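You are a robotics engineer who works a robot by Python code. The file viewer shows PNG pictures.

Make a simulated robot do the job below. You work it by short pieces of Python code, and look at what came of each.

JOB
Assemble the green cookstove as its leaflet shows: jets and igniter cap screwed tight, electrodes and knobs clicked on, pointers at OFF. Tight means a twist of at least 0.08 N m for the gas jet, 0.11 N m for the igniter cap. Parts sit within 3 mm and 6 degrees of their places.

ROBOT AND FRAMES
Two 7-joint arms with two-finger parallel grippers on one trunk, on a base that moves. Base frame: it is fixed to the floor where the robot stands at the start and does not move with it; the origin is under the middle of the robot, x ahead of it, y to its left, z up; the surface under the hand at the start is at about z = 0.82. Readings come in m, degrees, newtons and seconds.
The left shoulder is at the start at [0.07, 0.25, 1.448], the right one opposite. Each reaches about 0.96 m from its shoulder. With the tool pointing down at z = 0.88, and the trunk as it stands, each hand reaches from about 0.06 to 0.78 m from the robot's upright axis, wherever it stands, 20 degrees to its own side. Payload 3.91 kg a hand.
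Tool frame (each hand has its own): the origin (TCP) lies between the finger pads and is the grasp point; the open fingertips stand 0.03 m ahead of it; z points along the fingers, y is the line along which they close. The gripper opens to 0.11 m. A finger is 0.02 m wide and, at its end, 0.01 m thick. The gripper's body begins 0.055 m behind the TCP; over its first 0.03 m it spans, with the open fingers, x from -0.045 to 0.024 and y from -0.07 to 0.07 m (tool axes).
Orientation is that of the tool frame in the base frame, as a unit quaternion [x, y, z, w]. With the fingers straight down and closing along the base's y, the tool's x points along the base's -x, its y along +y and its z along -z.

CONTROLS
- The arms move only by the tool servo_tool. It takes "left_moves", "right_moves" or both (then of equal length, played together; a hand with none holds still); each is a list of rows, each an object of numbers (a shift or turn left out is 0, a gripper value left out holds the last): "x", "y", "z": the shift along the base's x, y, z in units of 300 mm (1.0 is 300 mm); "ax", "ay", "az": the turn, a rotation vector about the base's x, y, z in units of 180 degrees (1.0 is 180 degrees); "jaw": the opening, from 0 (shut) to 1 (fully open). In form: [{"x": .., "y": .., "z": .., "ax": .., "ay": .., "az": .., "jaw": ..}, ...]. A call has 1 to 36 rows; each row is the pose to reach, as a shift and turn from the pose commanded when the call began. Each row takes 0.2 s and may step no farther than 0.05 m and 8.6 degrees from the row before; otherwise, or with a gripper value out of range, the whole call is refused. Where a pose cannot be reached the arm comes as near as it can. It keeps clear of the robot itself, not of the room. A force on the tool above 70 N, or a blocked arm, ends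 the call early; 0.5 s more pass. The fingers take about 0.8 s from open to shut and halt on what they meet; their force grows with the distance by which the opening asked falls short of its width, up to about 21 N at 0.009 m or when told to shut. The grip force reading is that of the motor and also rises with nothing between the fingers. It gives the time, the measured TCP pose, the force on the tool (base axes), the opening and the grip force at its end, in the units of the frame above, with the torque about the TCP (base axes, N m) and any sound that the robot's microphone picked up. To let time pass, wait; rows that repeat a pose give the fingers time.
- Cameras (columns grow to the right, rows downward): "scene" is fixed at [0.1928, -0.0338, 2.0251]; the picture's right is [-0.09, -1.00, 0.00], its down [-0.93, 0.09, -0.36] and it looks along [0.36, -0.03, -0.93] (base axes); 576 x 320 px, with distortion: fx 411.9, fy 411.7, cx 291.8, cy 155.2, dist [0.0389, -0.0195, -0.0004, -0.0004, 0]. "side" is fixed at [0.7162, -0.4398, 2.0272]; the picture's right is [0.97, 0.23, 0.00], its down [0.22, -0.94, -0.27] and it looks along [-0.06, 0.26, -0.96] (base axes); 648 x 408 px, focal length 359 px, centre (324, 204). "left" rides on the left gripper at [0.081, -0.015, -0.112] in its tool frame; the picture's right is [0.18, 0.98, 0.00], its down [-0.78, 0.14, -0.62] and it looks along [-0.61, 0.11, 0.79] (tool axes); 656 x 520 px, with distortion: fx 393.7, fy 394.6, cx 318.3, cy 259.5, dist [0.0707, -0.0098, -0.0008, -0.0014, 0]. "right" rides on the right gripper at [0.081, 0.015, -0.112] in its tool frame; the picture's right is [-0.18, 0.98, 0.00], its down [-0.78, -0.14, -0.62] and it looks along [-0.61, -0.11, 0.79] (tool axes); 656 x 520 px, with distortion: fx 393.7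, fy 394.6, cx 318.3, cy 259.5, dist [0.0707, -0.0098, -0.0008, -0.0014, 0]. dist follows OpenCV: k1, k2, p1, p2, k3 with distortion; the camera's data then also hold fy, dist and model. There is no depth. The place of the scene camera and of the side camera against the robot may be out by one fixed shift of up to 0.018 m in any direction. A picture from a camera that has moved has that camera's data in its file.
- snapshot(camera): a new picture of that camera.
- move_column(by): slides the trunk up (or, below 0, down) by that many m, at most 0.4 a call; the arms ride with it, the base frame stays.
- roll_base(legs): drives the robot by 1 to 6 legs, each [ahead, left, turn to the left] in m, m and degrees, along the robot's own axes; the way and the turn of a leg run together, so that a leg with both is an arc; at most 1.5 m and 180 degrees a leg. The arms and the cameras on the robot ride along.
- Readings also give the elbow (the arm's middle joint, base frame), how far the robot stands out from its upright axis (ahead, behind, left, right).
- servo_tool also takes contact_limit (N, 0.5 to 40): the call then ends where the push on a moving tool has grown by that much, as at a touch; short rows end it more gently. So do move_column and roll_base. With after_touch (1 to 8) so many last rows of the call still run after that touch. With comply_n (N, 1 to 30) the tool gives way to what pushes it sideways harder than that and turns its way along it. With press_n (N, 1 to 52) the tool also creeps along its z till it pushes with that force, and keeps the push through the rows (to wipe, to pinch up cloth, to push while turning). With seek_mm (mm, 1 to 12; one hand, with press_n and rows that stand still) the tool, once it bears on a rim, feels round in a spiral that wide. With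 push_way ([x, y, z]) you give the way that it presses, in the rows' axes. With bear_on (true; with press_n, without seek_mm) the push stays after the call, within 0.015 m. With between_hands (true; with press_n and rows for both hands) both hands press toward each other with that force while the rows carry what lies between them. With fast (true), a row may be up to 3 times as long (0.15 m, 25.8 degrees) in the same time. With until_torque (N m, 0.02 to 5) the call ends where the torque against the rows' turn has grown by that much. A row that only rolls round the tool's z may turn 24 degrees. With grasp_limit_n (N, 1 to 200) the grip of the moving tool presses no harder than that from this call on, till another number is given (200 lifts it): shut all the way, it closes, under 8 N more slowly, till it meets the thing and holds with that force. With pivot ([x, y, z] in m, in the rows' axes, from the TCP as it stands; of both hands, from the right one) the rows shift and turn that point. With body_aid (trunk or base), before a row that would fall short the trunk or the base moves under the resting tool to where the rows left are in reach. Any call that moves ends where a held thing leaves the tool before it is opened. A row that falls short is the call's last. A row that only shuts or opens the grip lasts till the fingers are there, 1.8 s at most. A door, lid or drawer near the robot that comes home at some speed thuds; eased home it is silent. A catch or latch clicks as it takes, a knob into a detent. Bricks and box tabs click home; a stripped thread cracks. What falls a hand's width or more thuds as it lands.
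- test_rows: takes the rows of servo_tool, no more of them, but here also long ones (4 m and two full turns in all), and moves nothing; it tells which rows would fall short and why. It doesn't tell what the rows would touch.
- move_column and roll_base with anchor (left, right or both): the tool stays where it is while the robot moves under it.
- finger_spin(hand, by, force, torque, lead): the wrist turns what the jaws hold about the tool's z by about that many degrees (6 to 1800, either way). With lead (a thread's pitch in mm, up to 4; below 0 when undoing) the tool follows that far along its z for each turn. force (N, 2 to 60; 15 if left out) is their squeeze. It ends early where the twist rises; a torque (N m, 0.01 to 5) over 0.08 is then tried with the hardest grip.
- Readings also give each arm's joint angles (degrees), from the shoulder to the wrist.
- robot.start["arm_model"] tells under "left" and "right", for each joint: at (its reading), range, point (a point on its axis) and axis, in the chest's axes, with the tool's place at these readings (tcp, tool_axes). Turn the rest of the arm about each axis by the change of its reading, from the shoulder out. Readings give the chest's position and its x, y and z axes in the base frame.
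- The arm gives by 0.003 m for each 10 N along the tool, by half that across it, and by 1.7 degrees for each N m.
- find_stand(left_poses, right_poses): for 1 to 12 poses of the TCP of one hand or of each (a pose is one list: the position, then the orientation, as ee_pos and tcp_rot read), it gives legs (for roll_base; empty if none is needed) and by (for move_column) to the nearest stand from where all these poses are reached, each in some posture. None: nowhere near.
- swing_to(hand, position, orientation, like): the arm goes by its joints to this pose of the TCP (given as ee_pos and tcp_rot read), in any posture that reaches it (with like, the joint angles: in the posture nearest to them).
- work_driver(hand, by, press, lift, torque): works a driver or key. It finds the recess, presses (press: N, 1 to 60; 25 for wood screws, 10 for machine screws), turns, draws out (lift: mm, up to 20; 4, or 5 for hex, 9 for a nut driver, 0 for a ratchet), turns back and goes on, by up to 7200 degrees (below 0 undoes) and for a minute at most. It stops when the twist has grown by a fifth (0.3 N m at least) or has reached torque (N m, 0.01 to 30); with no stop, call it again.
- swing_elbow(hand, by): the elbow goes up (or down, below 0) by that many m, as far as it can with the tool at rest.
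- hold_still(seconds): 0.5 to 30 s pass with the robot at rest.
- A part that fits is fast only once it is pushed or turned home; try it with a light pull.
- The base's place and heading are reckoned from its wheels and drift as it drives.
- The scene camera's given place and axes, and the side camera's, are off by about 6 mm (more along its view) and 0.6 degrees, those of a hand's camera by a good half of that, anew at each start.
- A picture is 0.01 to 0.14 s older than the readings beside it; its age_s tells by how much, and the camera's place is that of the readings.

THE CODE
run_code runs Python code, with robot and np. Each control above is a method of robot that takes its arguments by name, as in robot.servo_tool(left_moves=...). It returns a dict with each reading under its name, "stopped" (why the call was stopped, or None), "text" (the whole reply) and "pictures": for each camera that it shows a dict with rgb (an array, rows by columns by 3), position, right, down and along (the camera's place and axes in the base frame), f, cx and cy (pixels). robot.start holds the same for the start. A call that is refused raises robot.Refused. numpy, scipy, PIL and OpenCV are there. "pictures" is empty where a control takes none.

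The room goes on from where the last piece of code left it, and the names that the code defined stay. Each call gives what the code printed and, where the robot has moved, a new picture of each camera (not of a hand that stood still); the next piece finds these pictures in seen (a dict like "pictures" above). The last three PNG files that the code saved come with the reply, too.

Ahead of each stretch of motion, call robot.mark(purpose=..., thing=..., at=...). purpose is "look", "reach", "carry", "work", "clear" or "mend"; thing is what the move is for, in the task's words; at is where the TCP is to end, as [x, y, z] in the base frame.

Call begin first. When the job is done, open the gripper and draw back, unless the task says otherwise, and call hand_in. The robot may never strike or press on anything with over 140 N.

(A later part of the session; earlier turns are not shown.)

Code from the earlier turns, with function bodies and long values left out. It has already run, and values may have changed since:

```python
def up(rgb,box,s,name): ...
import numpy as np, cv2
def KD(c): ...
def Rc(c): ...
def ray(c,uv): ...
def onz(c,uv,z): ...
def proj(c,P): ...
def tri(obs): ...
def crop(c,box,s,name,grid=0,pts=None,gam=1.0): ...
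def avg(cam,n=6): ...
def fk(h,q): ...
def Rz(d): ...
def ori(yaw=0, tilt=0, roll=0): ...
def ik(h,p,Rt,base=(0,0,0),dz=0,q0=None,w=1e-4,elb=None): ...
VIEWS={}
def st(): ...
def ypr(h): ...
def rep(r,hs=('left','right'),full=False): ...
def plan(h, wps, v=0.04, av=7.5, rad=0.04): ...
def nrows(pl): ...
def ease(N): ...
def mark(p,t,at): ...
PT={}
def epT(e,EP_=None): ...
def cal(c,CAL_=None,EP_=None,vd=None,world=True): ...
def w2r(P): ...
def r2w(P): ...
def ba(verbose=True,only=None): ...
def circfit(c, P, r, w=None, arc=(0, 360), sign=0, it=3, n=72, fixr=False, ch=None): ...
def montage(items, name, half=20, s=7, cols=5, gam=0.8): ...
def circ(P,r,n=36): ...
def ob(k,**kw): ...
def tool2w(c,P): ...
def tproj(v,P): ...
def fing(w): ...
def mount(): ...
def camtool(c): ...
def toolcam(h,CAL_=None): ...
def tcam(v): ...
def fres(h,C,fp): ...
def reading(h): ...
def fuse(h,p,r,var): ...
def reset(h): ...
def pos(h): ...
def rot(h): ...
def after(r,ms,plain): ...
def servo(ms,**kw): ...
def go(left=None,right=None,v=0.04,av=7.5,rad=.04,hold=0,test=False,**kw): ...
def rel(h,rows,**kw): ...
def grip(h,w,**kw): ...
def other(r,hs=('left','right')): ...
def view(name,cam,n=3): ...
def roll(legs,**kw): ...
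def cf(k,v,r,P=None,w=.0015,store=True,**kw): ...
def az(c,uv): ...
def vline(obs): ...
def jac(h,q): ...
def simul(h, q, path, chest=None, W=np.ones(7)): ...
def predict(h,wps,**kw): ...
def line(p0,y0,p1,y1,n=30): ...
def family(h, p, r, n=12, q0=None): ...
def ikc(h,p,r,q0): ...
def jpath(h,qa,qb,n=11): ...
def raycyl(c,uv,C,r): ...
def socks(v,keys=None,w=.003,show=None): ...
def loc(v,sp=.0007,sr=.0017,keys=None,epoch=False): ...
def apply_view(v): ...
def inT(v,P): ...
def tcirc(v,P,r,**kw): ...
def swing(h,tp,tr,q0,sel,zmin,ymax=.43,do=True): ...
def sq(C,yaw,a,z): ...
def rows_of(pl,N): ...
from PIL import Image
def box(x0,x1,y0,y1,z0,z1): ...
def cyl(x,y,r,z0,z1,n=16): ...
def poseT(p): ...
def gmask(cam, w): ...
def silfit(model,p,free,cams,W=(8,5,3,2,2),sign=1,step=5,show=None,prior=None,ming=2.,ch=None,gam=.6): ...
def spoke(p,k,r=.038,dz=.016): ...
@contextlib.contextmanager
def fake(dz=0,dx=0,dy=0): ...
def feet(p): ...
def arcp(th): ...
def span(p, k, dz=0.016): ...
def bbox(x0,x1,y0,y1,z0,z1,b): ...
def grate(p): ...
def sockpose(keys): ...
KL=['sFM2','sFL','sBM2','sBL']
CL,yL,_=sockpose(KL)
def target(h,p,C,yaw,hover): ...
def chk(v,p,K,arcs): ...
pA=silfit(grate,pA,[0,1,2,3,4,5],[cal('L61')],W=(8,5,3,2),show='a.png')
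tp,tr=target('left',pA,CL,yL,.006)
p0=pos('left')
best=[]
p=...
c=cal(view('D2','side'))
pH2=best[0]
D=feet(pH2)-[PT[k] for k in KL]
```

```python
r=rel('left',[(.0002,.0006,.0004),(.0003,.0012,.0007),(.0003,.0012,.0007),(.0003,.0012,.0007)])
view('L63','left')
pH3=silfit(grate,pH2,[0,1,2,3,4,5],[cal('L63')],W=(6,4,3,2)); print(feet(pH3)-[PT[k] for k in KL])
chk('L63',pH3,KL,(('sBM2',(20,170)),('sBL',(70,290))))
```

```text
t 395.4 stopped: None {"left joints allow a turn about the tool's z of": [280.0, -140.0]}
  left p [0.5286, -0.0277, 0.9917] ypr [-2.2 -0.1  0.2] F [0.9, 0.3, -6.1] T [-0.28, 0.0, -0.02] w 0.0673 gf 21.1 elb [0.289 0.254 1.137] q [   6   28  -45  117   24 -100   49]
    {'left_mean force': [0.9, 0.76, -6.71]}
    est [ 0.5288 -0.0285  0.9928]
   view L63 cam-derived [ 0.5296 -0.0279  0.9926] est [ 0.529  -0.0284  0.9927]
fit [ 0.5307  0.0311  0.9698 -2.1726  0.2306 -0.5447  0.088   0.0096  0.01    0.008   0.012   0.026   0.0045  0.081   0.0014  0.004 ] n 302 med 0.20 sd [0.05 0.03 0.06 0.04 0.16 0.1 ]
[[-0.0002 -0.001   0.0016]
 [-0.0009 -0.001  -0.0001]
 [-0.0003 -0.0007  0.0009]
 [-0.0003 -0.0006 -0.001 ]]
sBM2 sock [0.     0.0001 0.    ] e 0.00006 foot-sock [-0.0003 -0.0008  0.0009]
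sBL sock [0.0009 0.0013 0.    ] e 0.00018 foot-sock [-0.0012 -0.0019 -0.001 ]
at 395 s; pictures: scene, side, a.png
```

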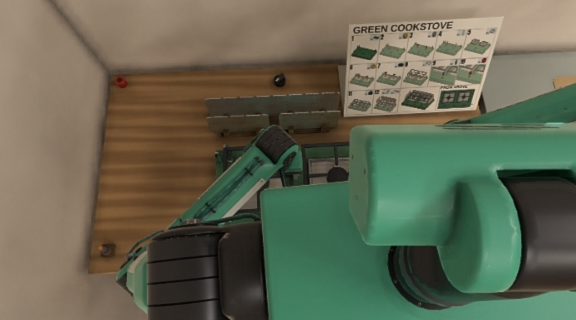

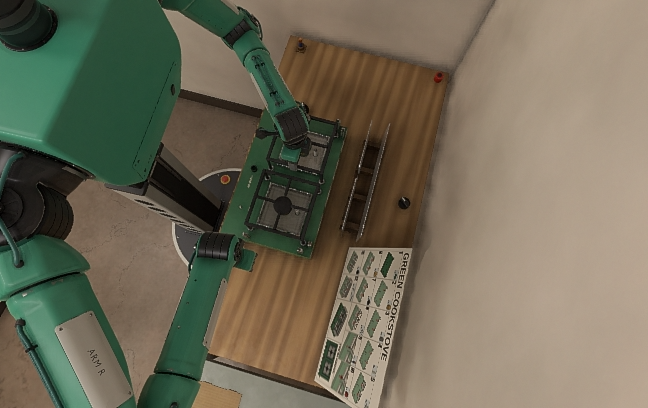

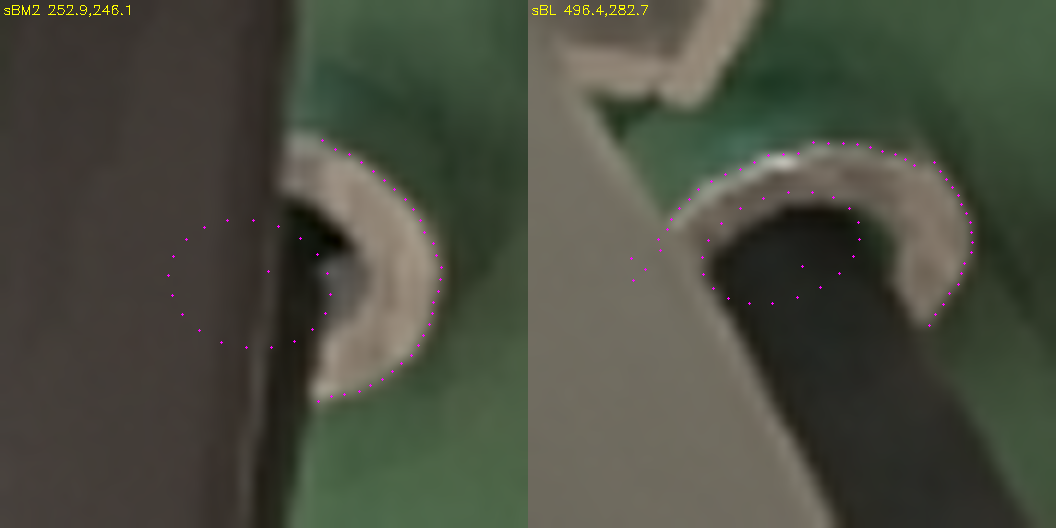

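```python
z0=pos('left')[2]
r=rel('left',[(.0003,.0005,-.0005)]+[(.0003,.0005,-.0018-.0015*i) for i in range(7)],contact_limit=5)
print('down',z0-pos('left')[2])
view('L64','left')
p=pH3.copy(); p[2]-=z0-pos('left')[2]
pH4=silfit(grate,p,[0,1,2,3,4,5],[cal('L64')],W=(6,4,3,2)); print(feet(pH4)-[PT[k] for k in KL]); chk('L64',pH4,KL,(('sBM2',(20,170)),('sBL',(70,290))))
```

```text
t 397.6 stopped: stopped in row 8 (left hand): the force on the tool changed by as much as was asked; the commanded pose now lies on the row's line, as far along as the tool got {"left joints allow a turn about the tool's z of": [280.0, -140.0]}
  left p [0.5298, -0.0279, 0.9851] ypr [-2.4 -0.2  0.3] F [-0.6, -0.5, -4.6] T [-0.12, 0.07, 0.0] w 0.0673 gf 20.6 elb [0.288 0.254 1.138] q [  6  27 -46 116  23 -99  49]
    est [ 0.5298 -0.0279  0.9851]
down 0.00764589416933914
   view L64 cam-derived [ 0.5282 -0.0278  0.9841] est [ 0.529  -0.0279  0.9846]
fit [ 0.531   0.0317  0.962  -2.3891 -0.1392 -0.2409  0.088   0.0096  0.01    0.008   0.012   0.026   0.0045  0.081   0.0014  0.004 ] n 304 med 0.20 sd [0.05 0.03 0.06 0.04 0.15 0.1 ]
[[ 0.0003  0.0004 -0.0073]
 [ 0.0003  0.0004 -0.008 ]
 [ 0.0002 -0.     -0.0069]
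 [ 0.0008  0.     -0.0078]]
sBM2 sock [ 0.0002 -0.0005  0.    ] e 0.00008 foot-sock [ 0.      0.0004 -0.0069]
sBL sock [ 0.0004 -0.0005  0.    ] e 0.00018 foot-sock [ 0.0004  0.0006 -0.0078]
at 398 s; pictures: scene, left, side, a.png
```

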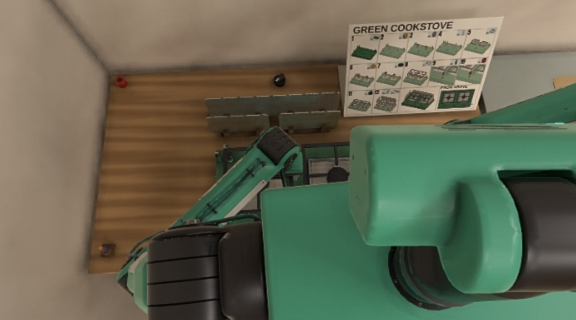

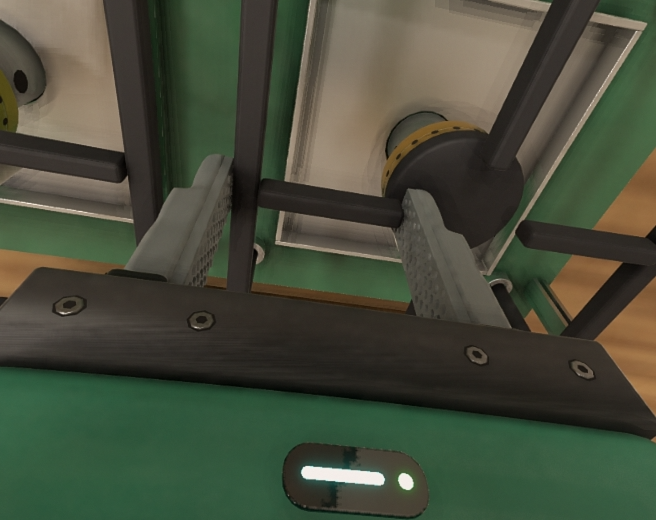

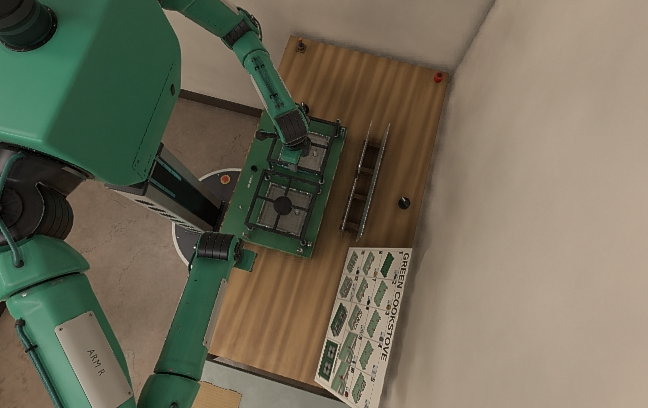

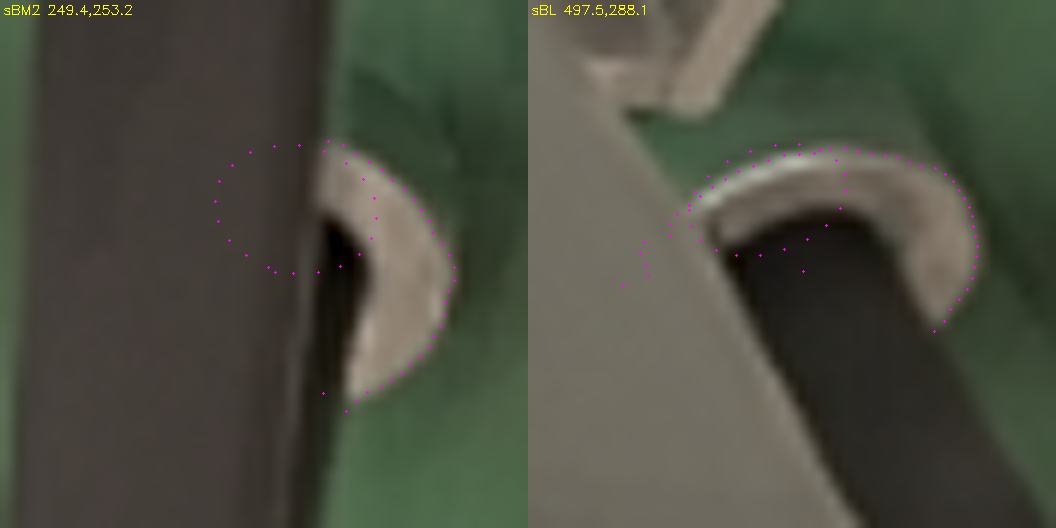

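```python
mark('clear','grate',[.529,-.028,1.04])
grip('left',.075)
r=rel('left',[(0,0,.012),(0,0,.035),(0,0,.055)])
view('L65','left')
pH5=silfit(grate,pH4,[0,1,2,3,4,5],[cal('L65')],W=(5,3,2))
def seenin(P,m=15,maxd=.45):
    out=[]
    for v in VIEWS:
        if v[0] not in 'LR': continue
        c=cal(v); d=(np.array(P)-c['position'])@c['along']
        if d<.05 or d>maxd: continue
        q=(np.array(P)-c['position'])@Rc(c).T
        if np.abs(q[:2]/q[2]).max()>1: continue
        u=proj(c,P)
        if m<u[0]<656-m and m<u[1]<400 and not gmask(c['cam'],c.get('w',.11))[int(u[1]),int(u[0])]: out.append((d,v,u))
    return sorted(out,key=lambda t:t[0])
L=seenin(PT['ign']); print([(round(d,2),v) for d,v,u in L])
montage([(v,v,u) for d,v,u in L[:8]],'a.png',half=40,s=4,cols=4,gam=.55)
L=seenin(PT['battTop']); print([(round(d,2),v) for d,v,u in L])
montage([(v,v,u) for d,v,u in L[:8]],'b.png',half=60,s=3,cols=4)
L=seenin(PT['capTop']); print([(round(d,2),v) for d,v,u in L])
montage([(v,v,u) for d,v,u in L[:8]],'c.png',half=40,s=4,cols=4)
```

```text
t 398.8 stopped: None {"left joints allow a turn about the tool's z of": [280.0, -140.0]}
  left p [0.5294, -0.0259, 0.9844] ypr [-2.4 -0.2  0.2] F [0.2, 0.2, 0.3] T [0.03, -0.02, -0.02] w 0.0747 gf 0.1 elb [0.288 0.254 1.138] q [  6  28 -45 116  24 -98  48]
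    {'left_mean force': [-0.15, 0.0, -0.97]}
    est [ 0.5292 -0.0272  0.9845]
t 399.8 stopped: None {"left joints allow a turn about the tool's z of": [280.0, -140.0]}
  left p [0.5292, -0.024, 1.0384] ypr [-2.4 -0.2  0.1] F [-0.7, -0.3, 0.0] T [0.02, 0.02, -0.02] w 0.0747 gf 0.0 elb [0.301 0.254 1.143] q [   8   28  -43  122   26 -106   50]
    est [ 0.5292 -0.026   1.0391]
   view L65 cam-derived [ 0.5289 -0.0247  1.0376] est [ 0.5291 -0.0257  1.0387]
fit [ 0.5317  0.0314  0.9623 -2.3417 -0.1927  0.2616  0.088   0.0096  0.01    0.008   0.012   0.026   0.0045  0.081   0.0014  0.004 ] n 380 med 0.20 sd [0.07 0.03 0.08 0.06 0.12 0.11]
[(np.float64(0.3), 'R0')]
[(np.float64(0.1), 'L12'), (np.float64(0.14), 'L11'), (np.float64(0.25), 'L10'), (np.float64(0.26), 'L30')]
[(np.float64(0.31), 'L45'), (np.float64(0.43), 'L44')]
at 400 s; pictures: scene, left, side, a.png, b.png, c.png
```

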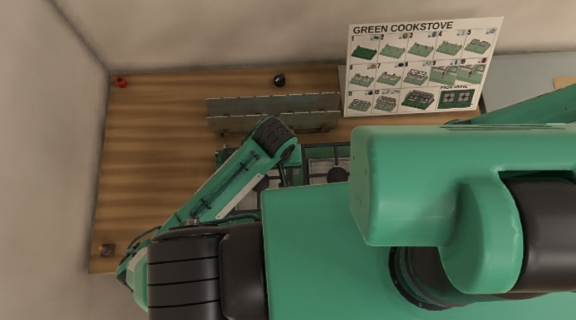

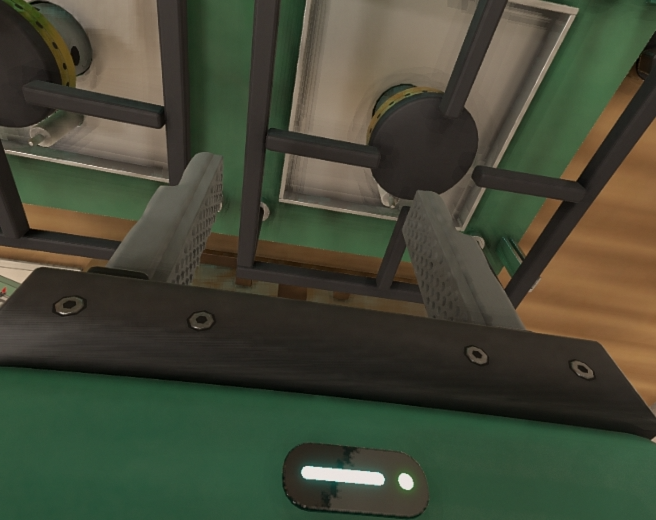

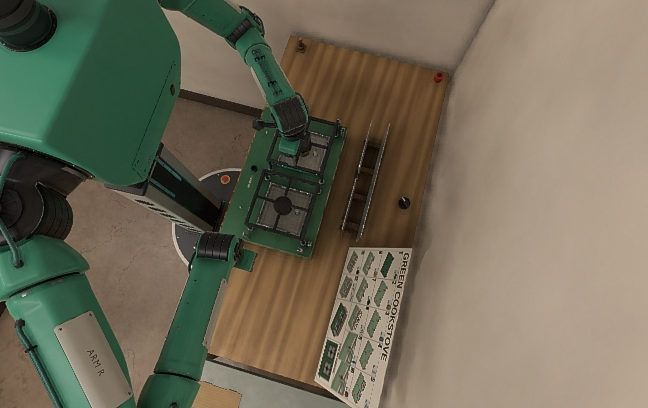

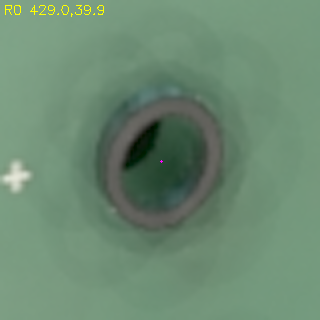

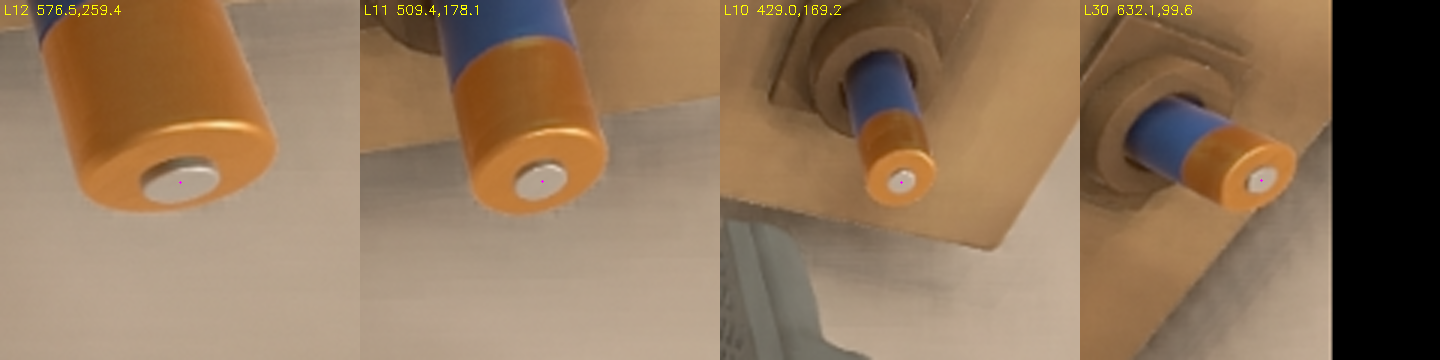

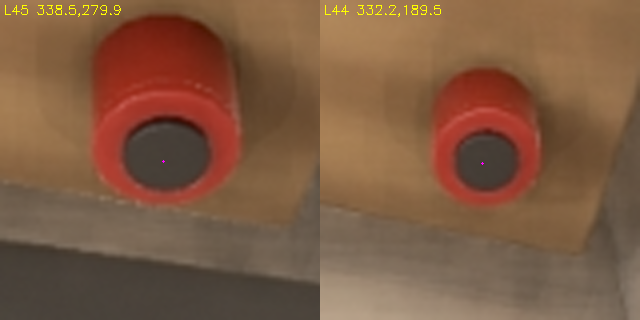

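```python
print(PT['ign'],PT['battTop'],PT['capTop'],PT['stemL'])
c=cal('R0')
for z in(.889,.891,.893):
    print(z,circfit(c,[.3846,-.068,z],.008,w=.002)[:3],circfit(c,[.3846,-.068,z],.0105,w=.0012)[:3])
crop(c,(200,0,560,130),4,'a.png',gam=.6,grid=20)
crop(cal('L59'),(0,20,130,190),6,'b.png',gam=.55,pts=proj(cal('L59'),circ(PT['ign'],.008)))
B=PT['battTop']
ims=[crop(cal(v),bx,sc,None,pts=proj(cal(v),np.vstack([circ([B[0],B[1],z],.007,24) for z in(.8727,.855,.84,.8235)]))) for v,bx,sc in(('L11',(400,0,600,200),3),('L10',(370,80,490,200),5))]
Image.fromarray(np.hstack(ims)).save('c.png')
```

```text
[ 0.3847 -0.0684  0.8883] [0.404  0.4756 0.8736] [0.9435 0.4617 0.8497] [0.3902 0.0684 0.891 ]
0.889 (array([ 0.3853, -0.0682,  0.889 ]), np.float64(0.008032128783267473), np.float64(0.00015945217351431232)) (array([ 0.3853, -0.0679,  0.889 ]), np.float64(0.010813293581251021), np.float64(0.00016959324236788705))
0.891 (array([ 0.3849, -0.0686,  0.891 ]), np.float64(0.007999133566175716), np.float64(0.00017251318118484404)) (array([ 0.3849, -0.0683,  0.891 ]), np.float64(0.010746296096771624), np.float64(0.00015480304009599967))
0.893 (array([ 0.3844, -0.069 ,  0.893 ]), np.float64(0.007959161575082929), np.float64(0.0001731179149568481)) (array([ 0.3845, -0.0687,  0.893 ]), np.float64(0.010685911089569263), np.float64(0.00016154250788261073))
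at 400 s; pictures: a.png, b.png, c.png
```

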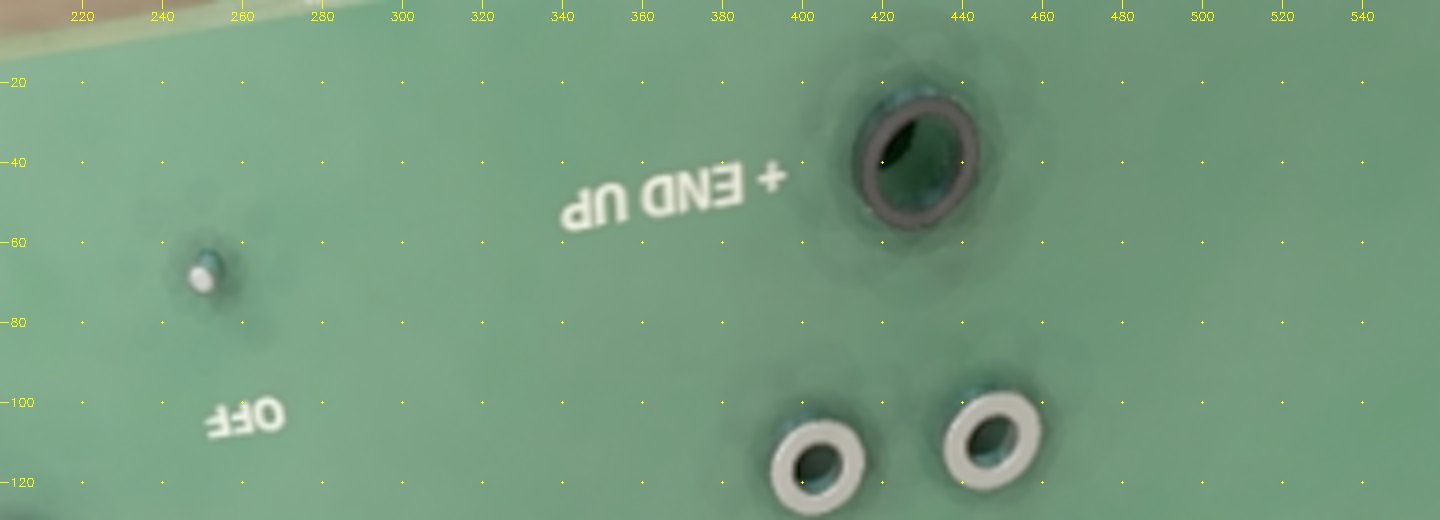

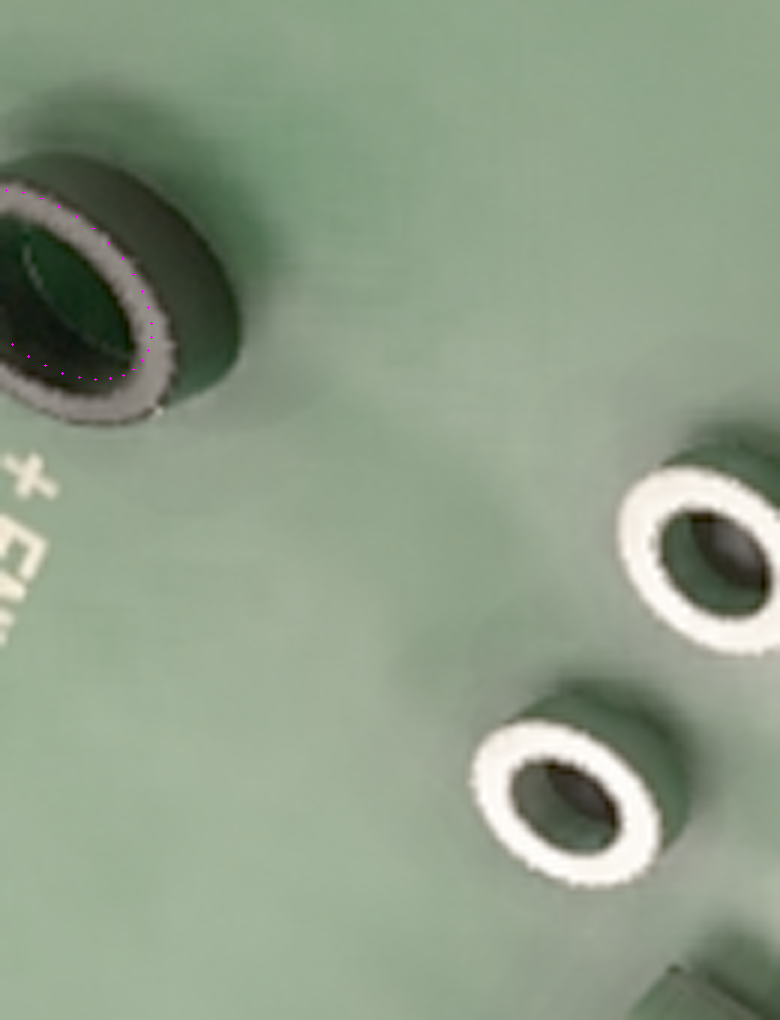

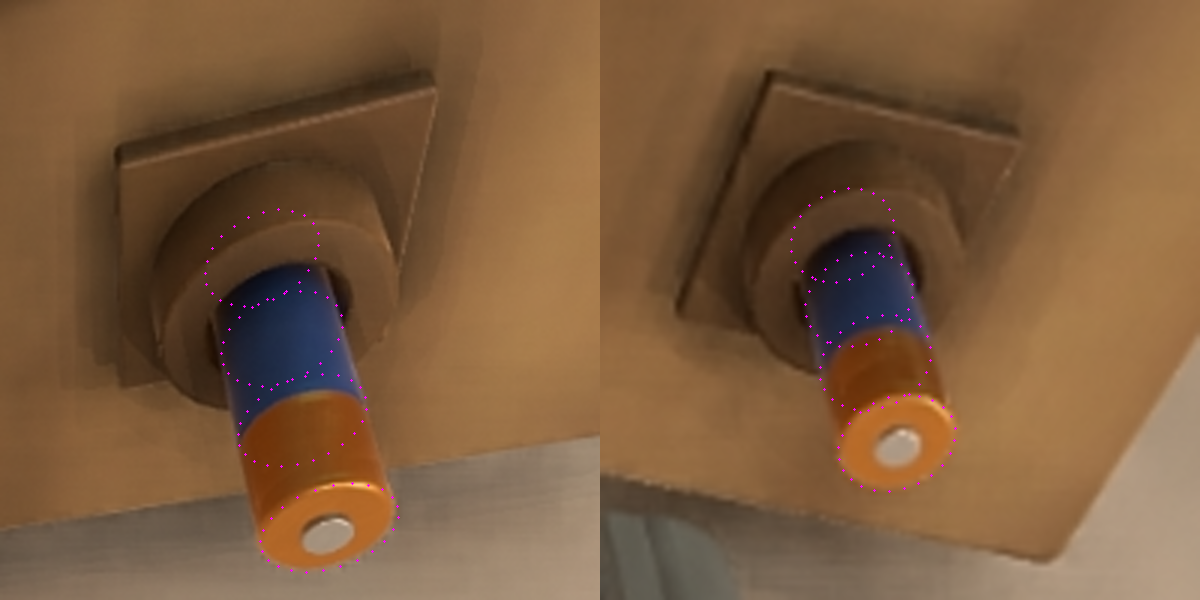

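```python
for z in(.890,.892,.894):
    print(z,circfit(cal('L59'),[.385,-.0685,z],.0107,w=.002,arc=[(-130,-30),(-30,70)],fixr=True)[:3],circfit(cal('R0'),[.3846,-.068,z],.0107,w=.0012)[0])
def tcp_for(P,Rt,zt): return np.array(P)-Rt.apply([0,0,zt])
for yaw in(90,70):
    Rb=ori(yaw,10); gb=tcp_for([B[0],B[1],.8736-.006],Rb,.024); print(gb)
    o=predict('left',[([.45,.2,1.04],ori(yaw/2,5),None),(gb+[0,-.01,.08],Rb,.04),(gb,None,None),(gb+[0,0,.07],None,None),([.385,.15,1.03],None,None),([.385,-.072,1.03],None,None),([.385,-.072,.925],None,None)],rad=.03); print(np.round(o[::3],2))
```

```text
0.89 (array([ 0.3849, -0.0699,  0.89  ]), 0.0107, np.float64(0.0001372436808079443)) [ 0.3851 -0.0681  0.89  ]
0.892 (array([ 0.3855, -0.0687,  0.892 ]), 0.0107, np.float64(0.00017484041845540563)) [ 0.3847 -0.0685  0.892 ]
0.894 (array([ 0.3861, -0.0674,  0.894 ]), 0.0107, np.float64(0.00014925669128599672)) [ 0.3843 -0.0689  0.894 ]
[0.404  0.4714 0.8912]
pred q [-23.   9. -39. 114. -15. -98. 128.] elbow [0.099 0.13  1.124] max y 0.384 min z 1.122 err 0.0000
[[   7.89   27.63  -43.3   121.87   26.54 -106.38   50.06    0.3     0.25    1.14    0.  ]
 [  -9.84   40.41  -25.91  130.36   27.79  -98.48   65.53    0.2     0.33    1.19    0.  ]
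 [ -32.96   48.87   -1.74  130.55   32.87  -85.32   79.16    0.11    0.38    1.26    0.  ]
 [ -44.51   46.53   16.75  116.68   37.74  -75.36   83.54    0.06    0.38    1.29    0.  ]
 [ -41.99   44.07   21.86  100.88   39.76  -70.45   85.46    0.06    0.36    1.27    0.  ]
 [ -37.95   42.93   17.51   94.     38.24  -66.14   83.5     0.08    0.36    1.26    0.  ]
 [ -37.29   42.85   16.98   92.7    38.23  -65.42   82.97    0.08    0.36    1.25    0.  ]
 [ -40.71   44.14   20.65   97.76   39.9   -68.56   84.16    0.07    0.36    1.27    0.  ]
 [ -44.56   40.59   18.97  115.12   33.07  -77.37   95.42    0.04    0.35    1.27    0.  ]
 [ -39.12   32.6     0.37  134.15   15.74  -94.13  111.44    0.04    0.3     1.22    0.  ]
 [ -29.32   21.59  -22.19  137.17   -2.23 -106.97  119.1     0.07    0.22    1.16    0.  ]
 [ -22.58    9.25  -39.02  130.75  -16.15 -113.33  124.11    0.1     0.13    1.12    0.  ]
 [ -22.74    8.33  -39.95  122.8   -16.52 -106.23  126.62    0.1     0.13    1.12    0.  ]
 [ -22.79    8.91  -38.97  114.35  -15.3   -97.54  128.46    0.1     0.13    1.12    0.  ]]
[0.4026 0.4717 0.8912]
pred q [-22.  12. -42. 115. -15. -95. 113.] elbow [0.106 0.153 1.125] max y 0.408 min z 1.123 err 0.0000
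[[   7.89   27.63  -43.3   121.87   26.54 -106.38   50.06    0.3     0.25    1.14    0.  ]
 [  -9.12   41.93  -27.19  130.42   28.8   -97.23   61.61    0.21    0.34    1.19    0.  ]
 [ -33.53   53.66   -3.88  130.63   34.57  -81.08   72.39    0.12    0.4     1.29    0.  ]
 [ -49.44   53.15   15.33  116.93   40.38  -67.27   73.25    0.07    0.4     1.33    0.  ]
 [ -48.23   50.76   19.24  101.36   44.17  -60.49   71.63    0.07    0.39    1.32    0.  ]
 [ -42.88   49.52   13.53   94.48   42.89  -56.74   69.54    0.08    0.39    1.29    0.  ]
 [ -42.05   49.39   12.81   93.17   42.97  -56.1    68.94    0.08    0.39    1.29    0.  ]
 [ -46.62   50.91   17.47   98.23   44.57  -58.64   70.31    0.07    0.4     1.31    0.  ]
 [ -50.34   47.65   16.98  115.66   35.71  -67.88   82.63    0.05    0.38    1.31    0.  ]
 [ -41.54   39.58   -2.37  134.88   16.96  -87.29   98.86    0.05    0.34    1.25    0.  ]
 [ -29.26   26.66  -25.4   138.05   -1.28 -102.82  104.86    0.08    0.25    1.17    0.  ]
 [ -21.76   12.8   -42.04  131.66  -15.52 -110.65  108.45    0.11    0.16    1.13    0.  ]
 [ -21.81   11.73  -43.11  123.66  -16.1  -103.7   110.89    0.11    0.15    1.12    0.  ]
 [ -21.85   12.26  -42.34  115.16  -15.1   -95.02  112.84    0.11    0.15    1.12    0.  ]]
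at 400 s; pictures: none, as the robot has not moved
```

```python
PT['ign']=np.array([.385,-.0686,.892])
Rb=ori(88,10); gb=tcp_for([B[0],B[1],.8736-.006],Rb,.024)
mark('reach','battery',gb)
go(left=[([.46,.2,1.04],ori(44,5),.036),(gb+[0,-.008,.07],Rb,None),(gb+[0,0,.03],None,None),(gb,None,None)],v=.04,rad=.03)
view('L66','left'); print(st()['stands out'])
c=cal('L66'); P_,r_,e,E=circfit(c,[B[0],B[1],.8727],.007,w=.002); print(P_,r_,e,'in tool',inT('L66',P_))
crop(c,(200,100,460,300),4,'a.png',pts=E)
```

```text
t 404.1 stopped: None {"left joints allow a turn about the tool's z of": [290.0, -220.0]}
  left p [0.4055, 0.4724, 0.8923] ypr [ 88.3 -10.   -0.1] F [0.2, 0.0, -0.4] T [-0.01, -0.02, 0.0] w 0.0357 gf 0.0 elb [0.081 0.34  1.238] q [-35  40  17  90  36 -64  79]
    est [0.4054 0.4724 0.8923]
   view L66 cam-derived [0.405  0.4698 0.8922] est [0.4052 0.4711 0.8922]
[0.408, 0.29, 0.673, 0.63]
[0.4035 0.4759 0.8727] 0.006838673075640546 7.710062257260987e-05 in tool [-0.0014  0.0019  0.02  ]
at 404 s; pictures: scene, left, side, a.png
```

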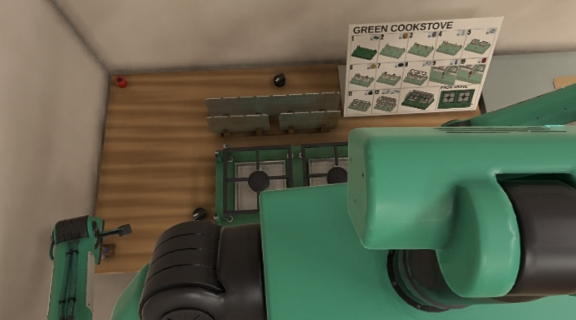

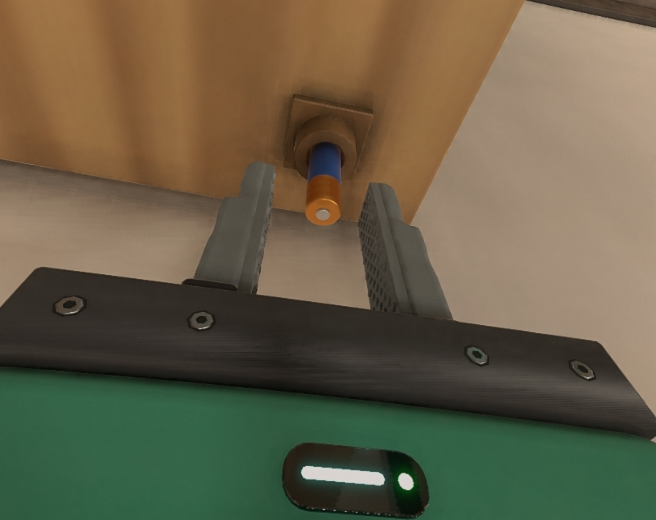

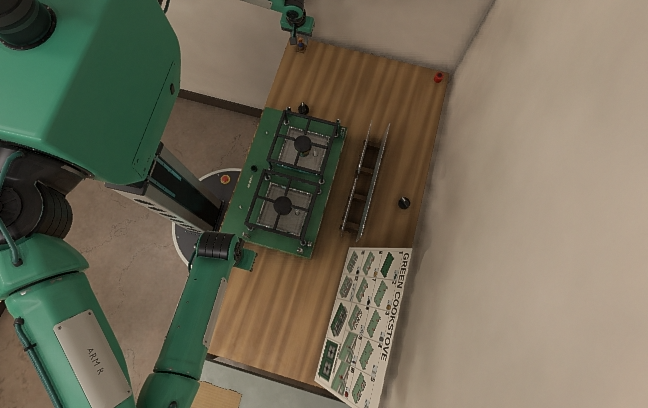

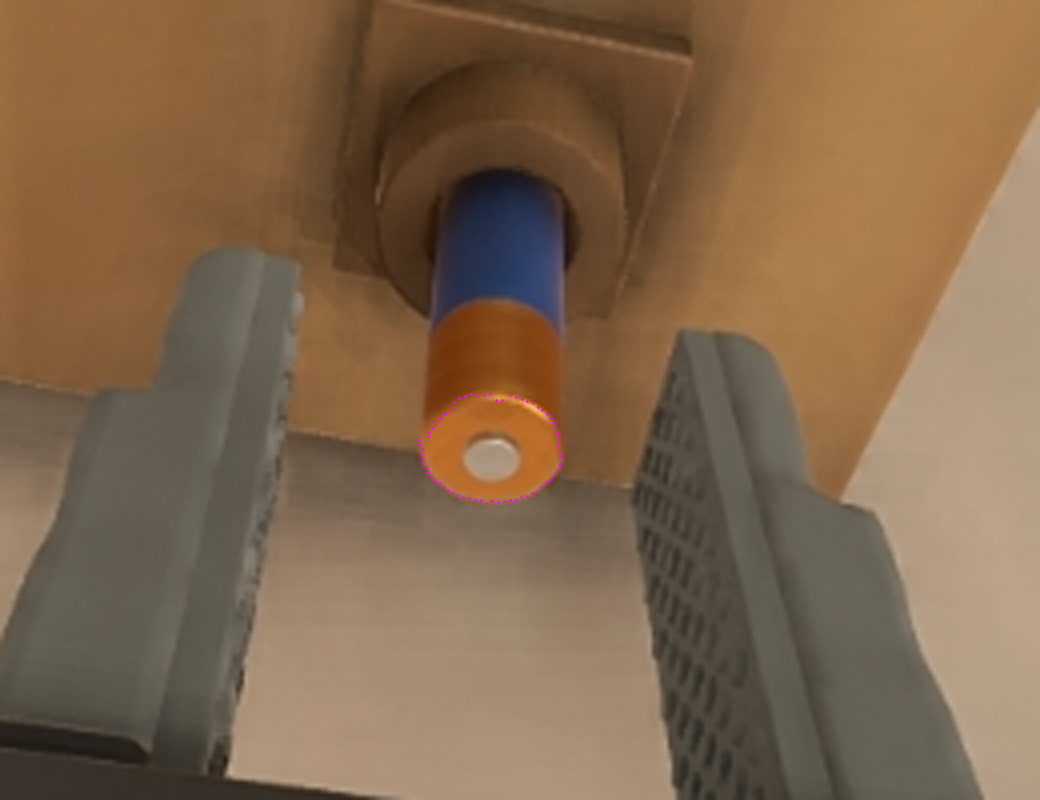

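```python
rel('left',[(-.0007,0,-.002,0,.025),(-.0007,0,-.003,0,.02)])
grip('left',0)
p0=pos('left'); off=p0-np.array([.4037,.4757,.8235]); print('tcp - battery bottom',off)
tp=PT['ign']+off+[0,0,.005]; tp[0]=PT['ign'][0]; print(tp)
mark('carry','battery',tp-[0,0,.036])
go(left=[(p0+[0,0,.012],None,None),(p0+[0,0,.05],None,None),([.39,.3,.99],None,None),([tp[0],tp[1]+.02,.99],None,None),(tp+[0,0,.01],None,None),(tp,None,None)],v=.035,rad=.025,hold=1)
view('L67','left'); c=cal('L67')
crop(c,(240,60,420,260),5,'a.png',pts=proj(c,circ(PT['ign'],.0107)),gam=.7)
```

```text
t 404.7 stopped: None {"left joints allow a turn about the tool's z of": [290.0, -220.0]}
  left p [0.4044, 0.4709, 0.8895] ypr [88.3 -9.8 -0.1] F [-0.2, 0.2, -0.1] T [-0.02, 0.0, 0.01] w 0.0199 gf 0.1 elb [0.078 0.344 1.237] q [-35  40  16  90  36 -64  79]
    est [0.4045 0.471  0.8893]
t 405.3 stopped: None {"left joints allow a turn about the tool's z of": [290.0, -220.0]}
  left p [0.4043, 0.4708, 0.8895] ypr [88.3 -9.8 -0.1] F [-0.4, 0.1, 3.1] T [0.05, 0.0, -0.01] w 0.0127 gf 20.7 elb [0.079 0.343 1.237] q [-34  40  16  90  36 -64  79]
    {'left_mean force': [0.12, 0.45, 1.4]}
    est [0.4044 0.471  0.8894]
tcp - battery bottom [ 0.0007 -0.0047  0.0659]
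[ 0.385  -0.0733  0.9629]
t 410.3 stopped: None {"left joints allow a turn about the tool's z of": [360.0, -40.0]}
  left p [0.3845, -0.0724, 0.9636] ypr [88.3 -9.9 -0. ] F [-0.8, 0.5, -0.3] T [0.01, -0.04, -0.01] w 0.0127 gf 21.3 elb [0.072 0.096 1.131] q [ -27    4  -36  120  -21 -101  119]
    est [ 0.3845 -0.0725  0.9635]
   view L67 cam-derived [ 0.3843 -0.074   0.962 ] est [ 0.3844 -0.0732  0.9628]
at 410 s; pictures: scene, left, side, a.png
```

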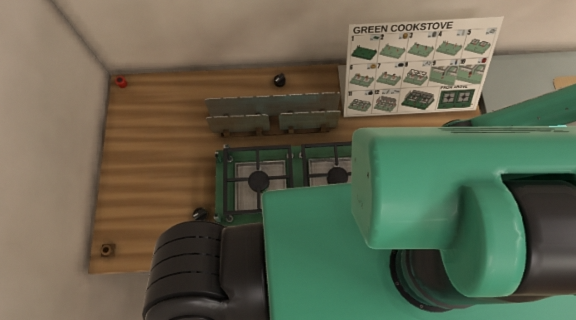

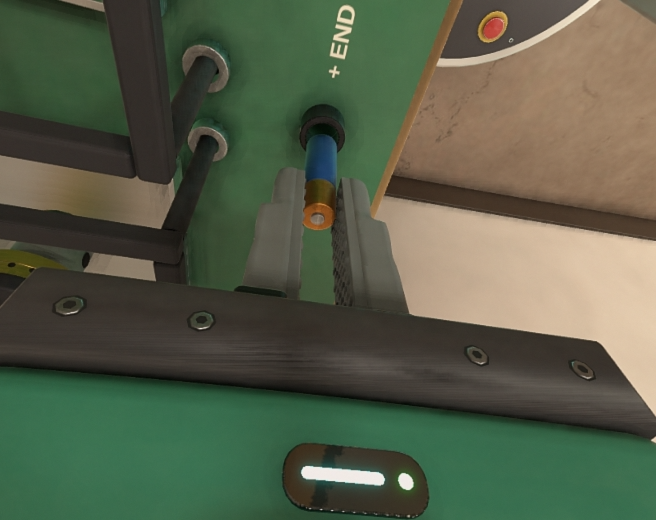

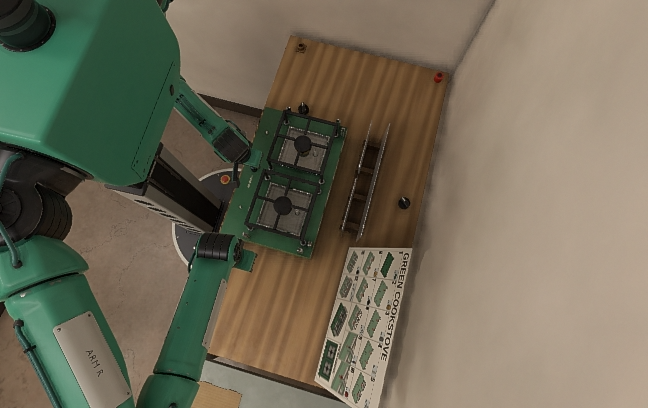

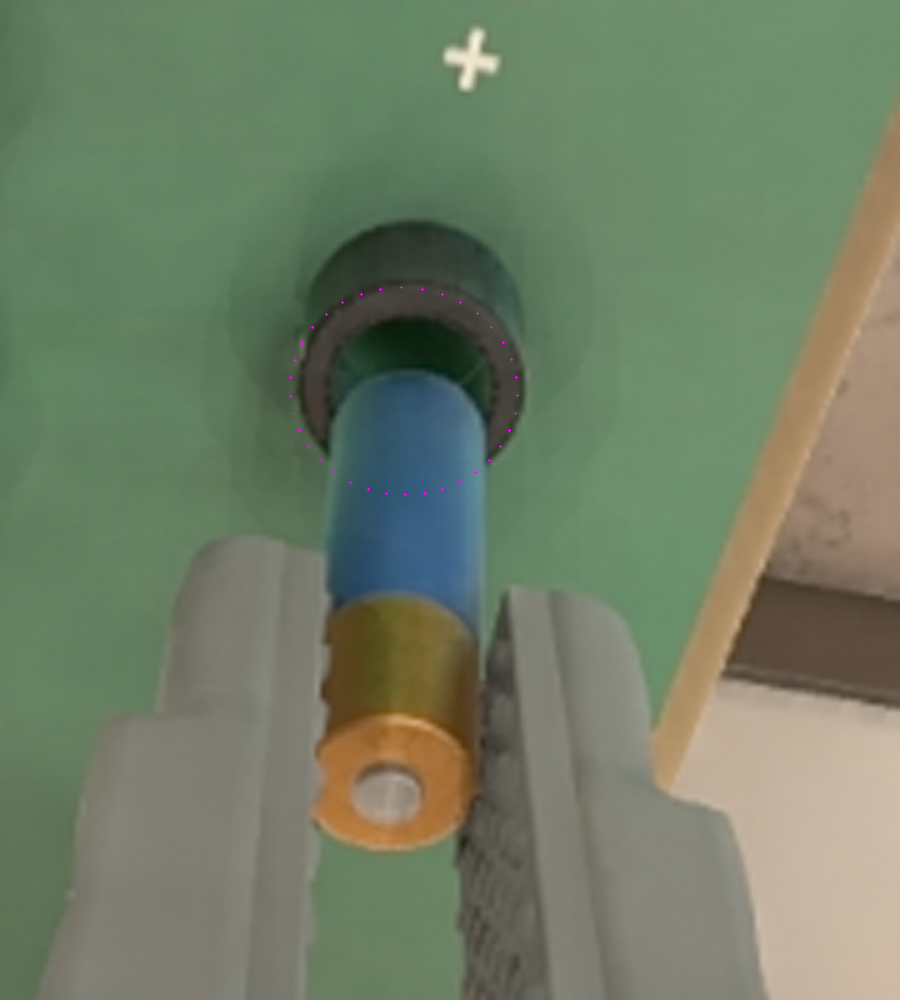

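```python
c=cal('L67')
Pn,rn,e,E1=circfit(c,PT['ign']+[-.0006,-.0005,0],.0108,w=.0012,arc=(-200,20),sign=0); print('neck outer',Pn,rn,e)
Pi,ri,e,E2=circfit(c,Pn,.008,w=.001,arc=(-200,20),sign=1); print('neck inner',Pi,ri,e)
zb=pos('left')[2]-off[2]
Pb,rb,e,E3=circfit(c,[.3845,-.0686,zb],.0068,w=.002,arc=(-170,-10),ch=[-.5,-.5,1],sign=-1,fixr=True); print('foot',Pb,rb,e)
Pt,rt,e,E4=circfit(c,[.3845,-.0686,zb+.0492],.0068,w=.002); print('top',Pt,rt,e)
crop(c,(280,90,370,240),7,'a.png',pts=np.vstack([E1,E2,E3,E4]),gam=.7)
for k,arc in(('sFM1',(-200,20)),('sFM2',(-200,-30))): print(k,circfit(c,PT[k],.0095,w=.002,arc=arc,sign=-1,fixr=True)[0]-PT[k])
```

```text
neck outer [ 0.3843 -0.069   0.892 ] 0.010662138446947926 0.00011674822192152441
neck inner [ 0.3842 -0.0685  0.892 ] 0.008310951316197081 0.00020247986897883007
foot [ 0.3837 -0.0671  0.897 ] 0.0068 9.92871500465958e-05
top [ 0.3846 -0.0682  0.9462] 0.0067612570277646045 0.0001483700224572202
sFM1 [-0.0002  0.      0.    ]
sFM2 [-0.0003  0.0002  0.    ]
at 410 s; pictures: a.png
```

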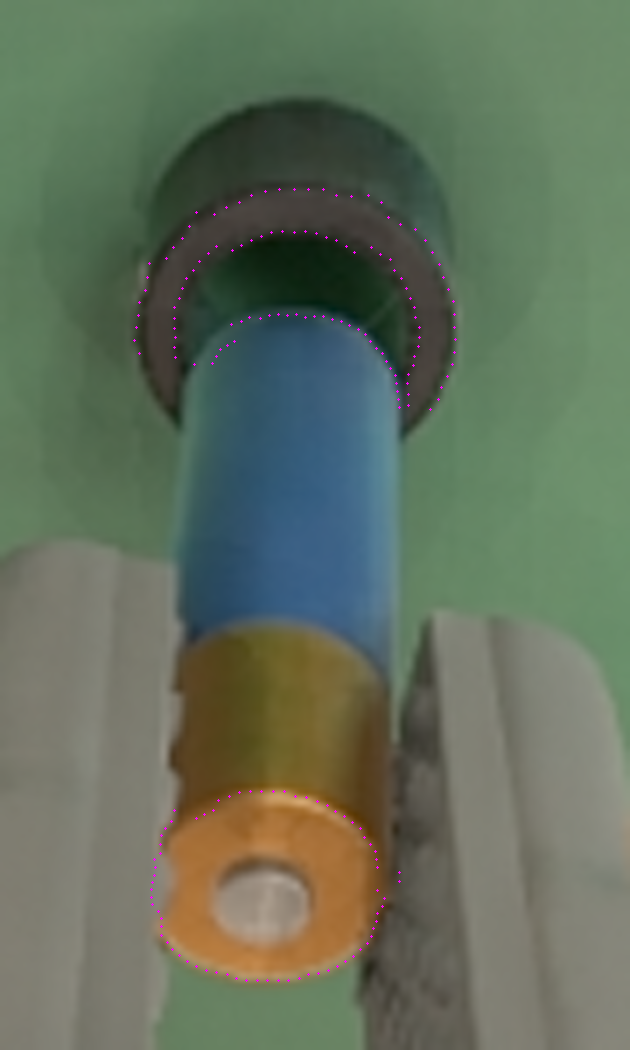

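```python
PT['ign']=np.array([.3845,-.0688,.892])
d=(-.0006,-.0008)
zs=[-.002,-.004,-.006,-.008,-.011,-.015,-.02,-.025,-.03,-.034,-.0375]
r=rel('left',[(d[0],d[1],z) for z in zs],contact_limit=4)
view('L68','left')
```

```text
t 412.9 stopped: None {"left joints allow a turn about the tool's z of": [360.0, -40.0]}
  left p [0.3839, -0.0734, 0.9249] ypr [88.3 -9.9 -0.1] F [0.5, 0.9, -0.3] T [-0.02, 0.03, 0.0] w 0.0127 gf 20.9 elb [0.074 0.1   1.135] q [-26   4 -35 115 -20 -95 121]
    est [ 0.3839 -0.0738  0.9252]
   view L68 cam-derived [ 0.384  -0.0729  0.9257] est [ 0.3839 -0.0735  0.9253]
at 413 s; pictures: scene, left, side
```

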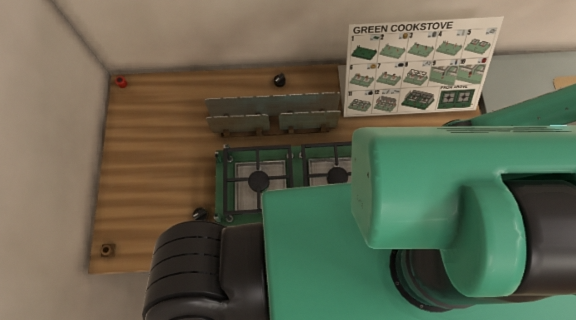

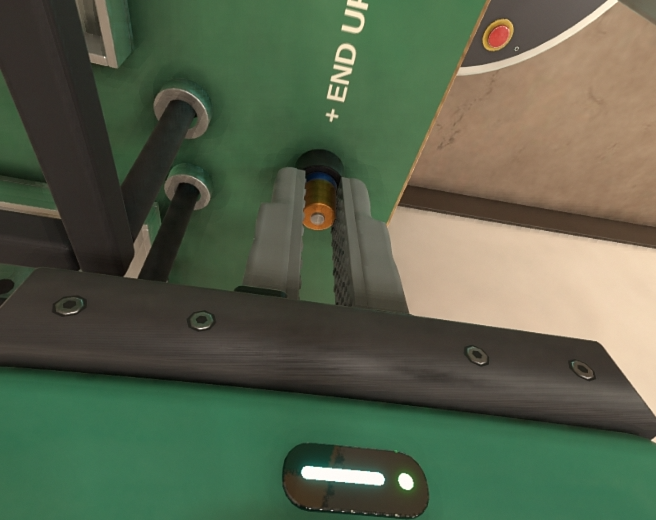

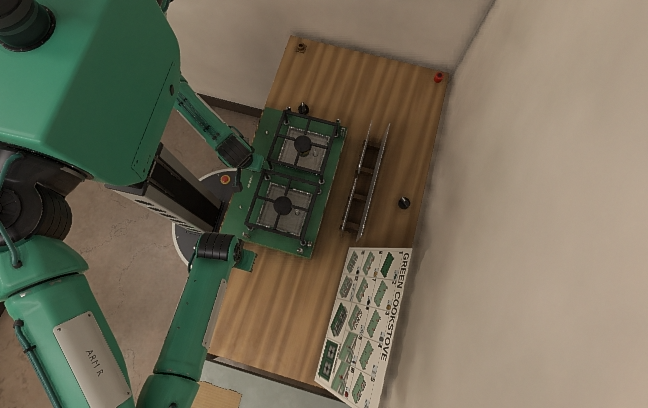

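```python
mark('clear','battery',[.384,-.0735,1.0])
grip('left',.03)
view('L69','left'); c=cal('L69')
crop(c,(260,120,380,250),7,'a.png',gam=.7,grid=10)
for z in(.888,.892,.896): print(z,onz(c,(320,181),z))
```

```text
t 413.4 stopped: None {"left joints allow a turn about the tool's z of": [360.0, -40.0]}
  left p [0.384, -0.0731, 0.9244] ypr [88.3 -9.9 -0.1] F [0.0, 0.0, 0.7] T [-0.02, -0.02, 0.02] w 0.0295 gf 0.0 elb [0.074 0.1   1.135] q [-26   4 -35 115 -20 -95 121]
    {'left_mean force': [0.02, -0.06, -0.04]}
    est [ 0.3839 -0.0734  0.9251]
   view L69 cam-derived [ 0.3833 -0.0743  0.9251] est [ 0.3838 -0.0736  0.9251]
0.888 [ 0.3837 -0.07    0.888 ]
0.892 [ 0.3841 -0.073   0.892 ]
0.896 [ 0.3844 -0.0759  0.896 ]
at 413 s; pictures: scene, left, side, a.png
```

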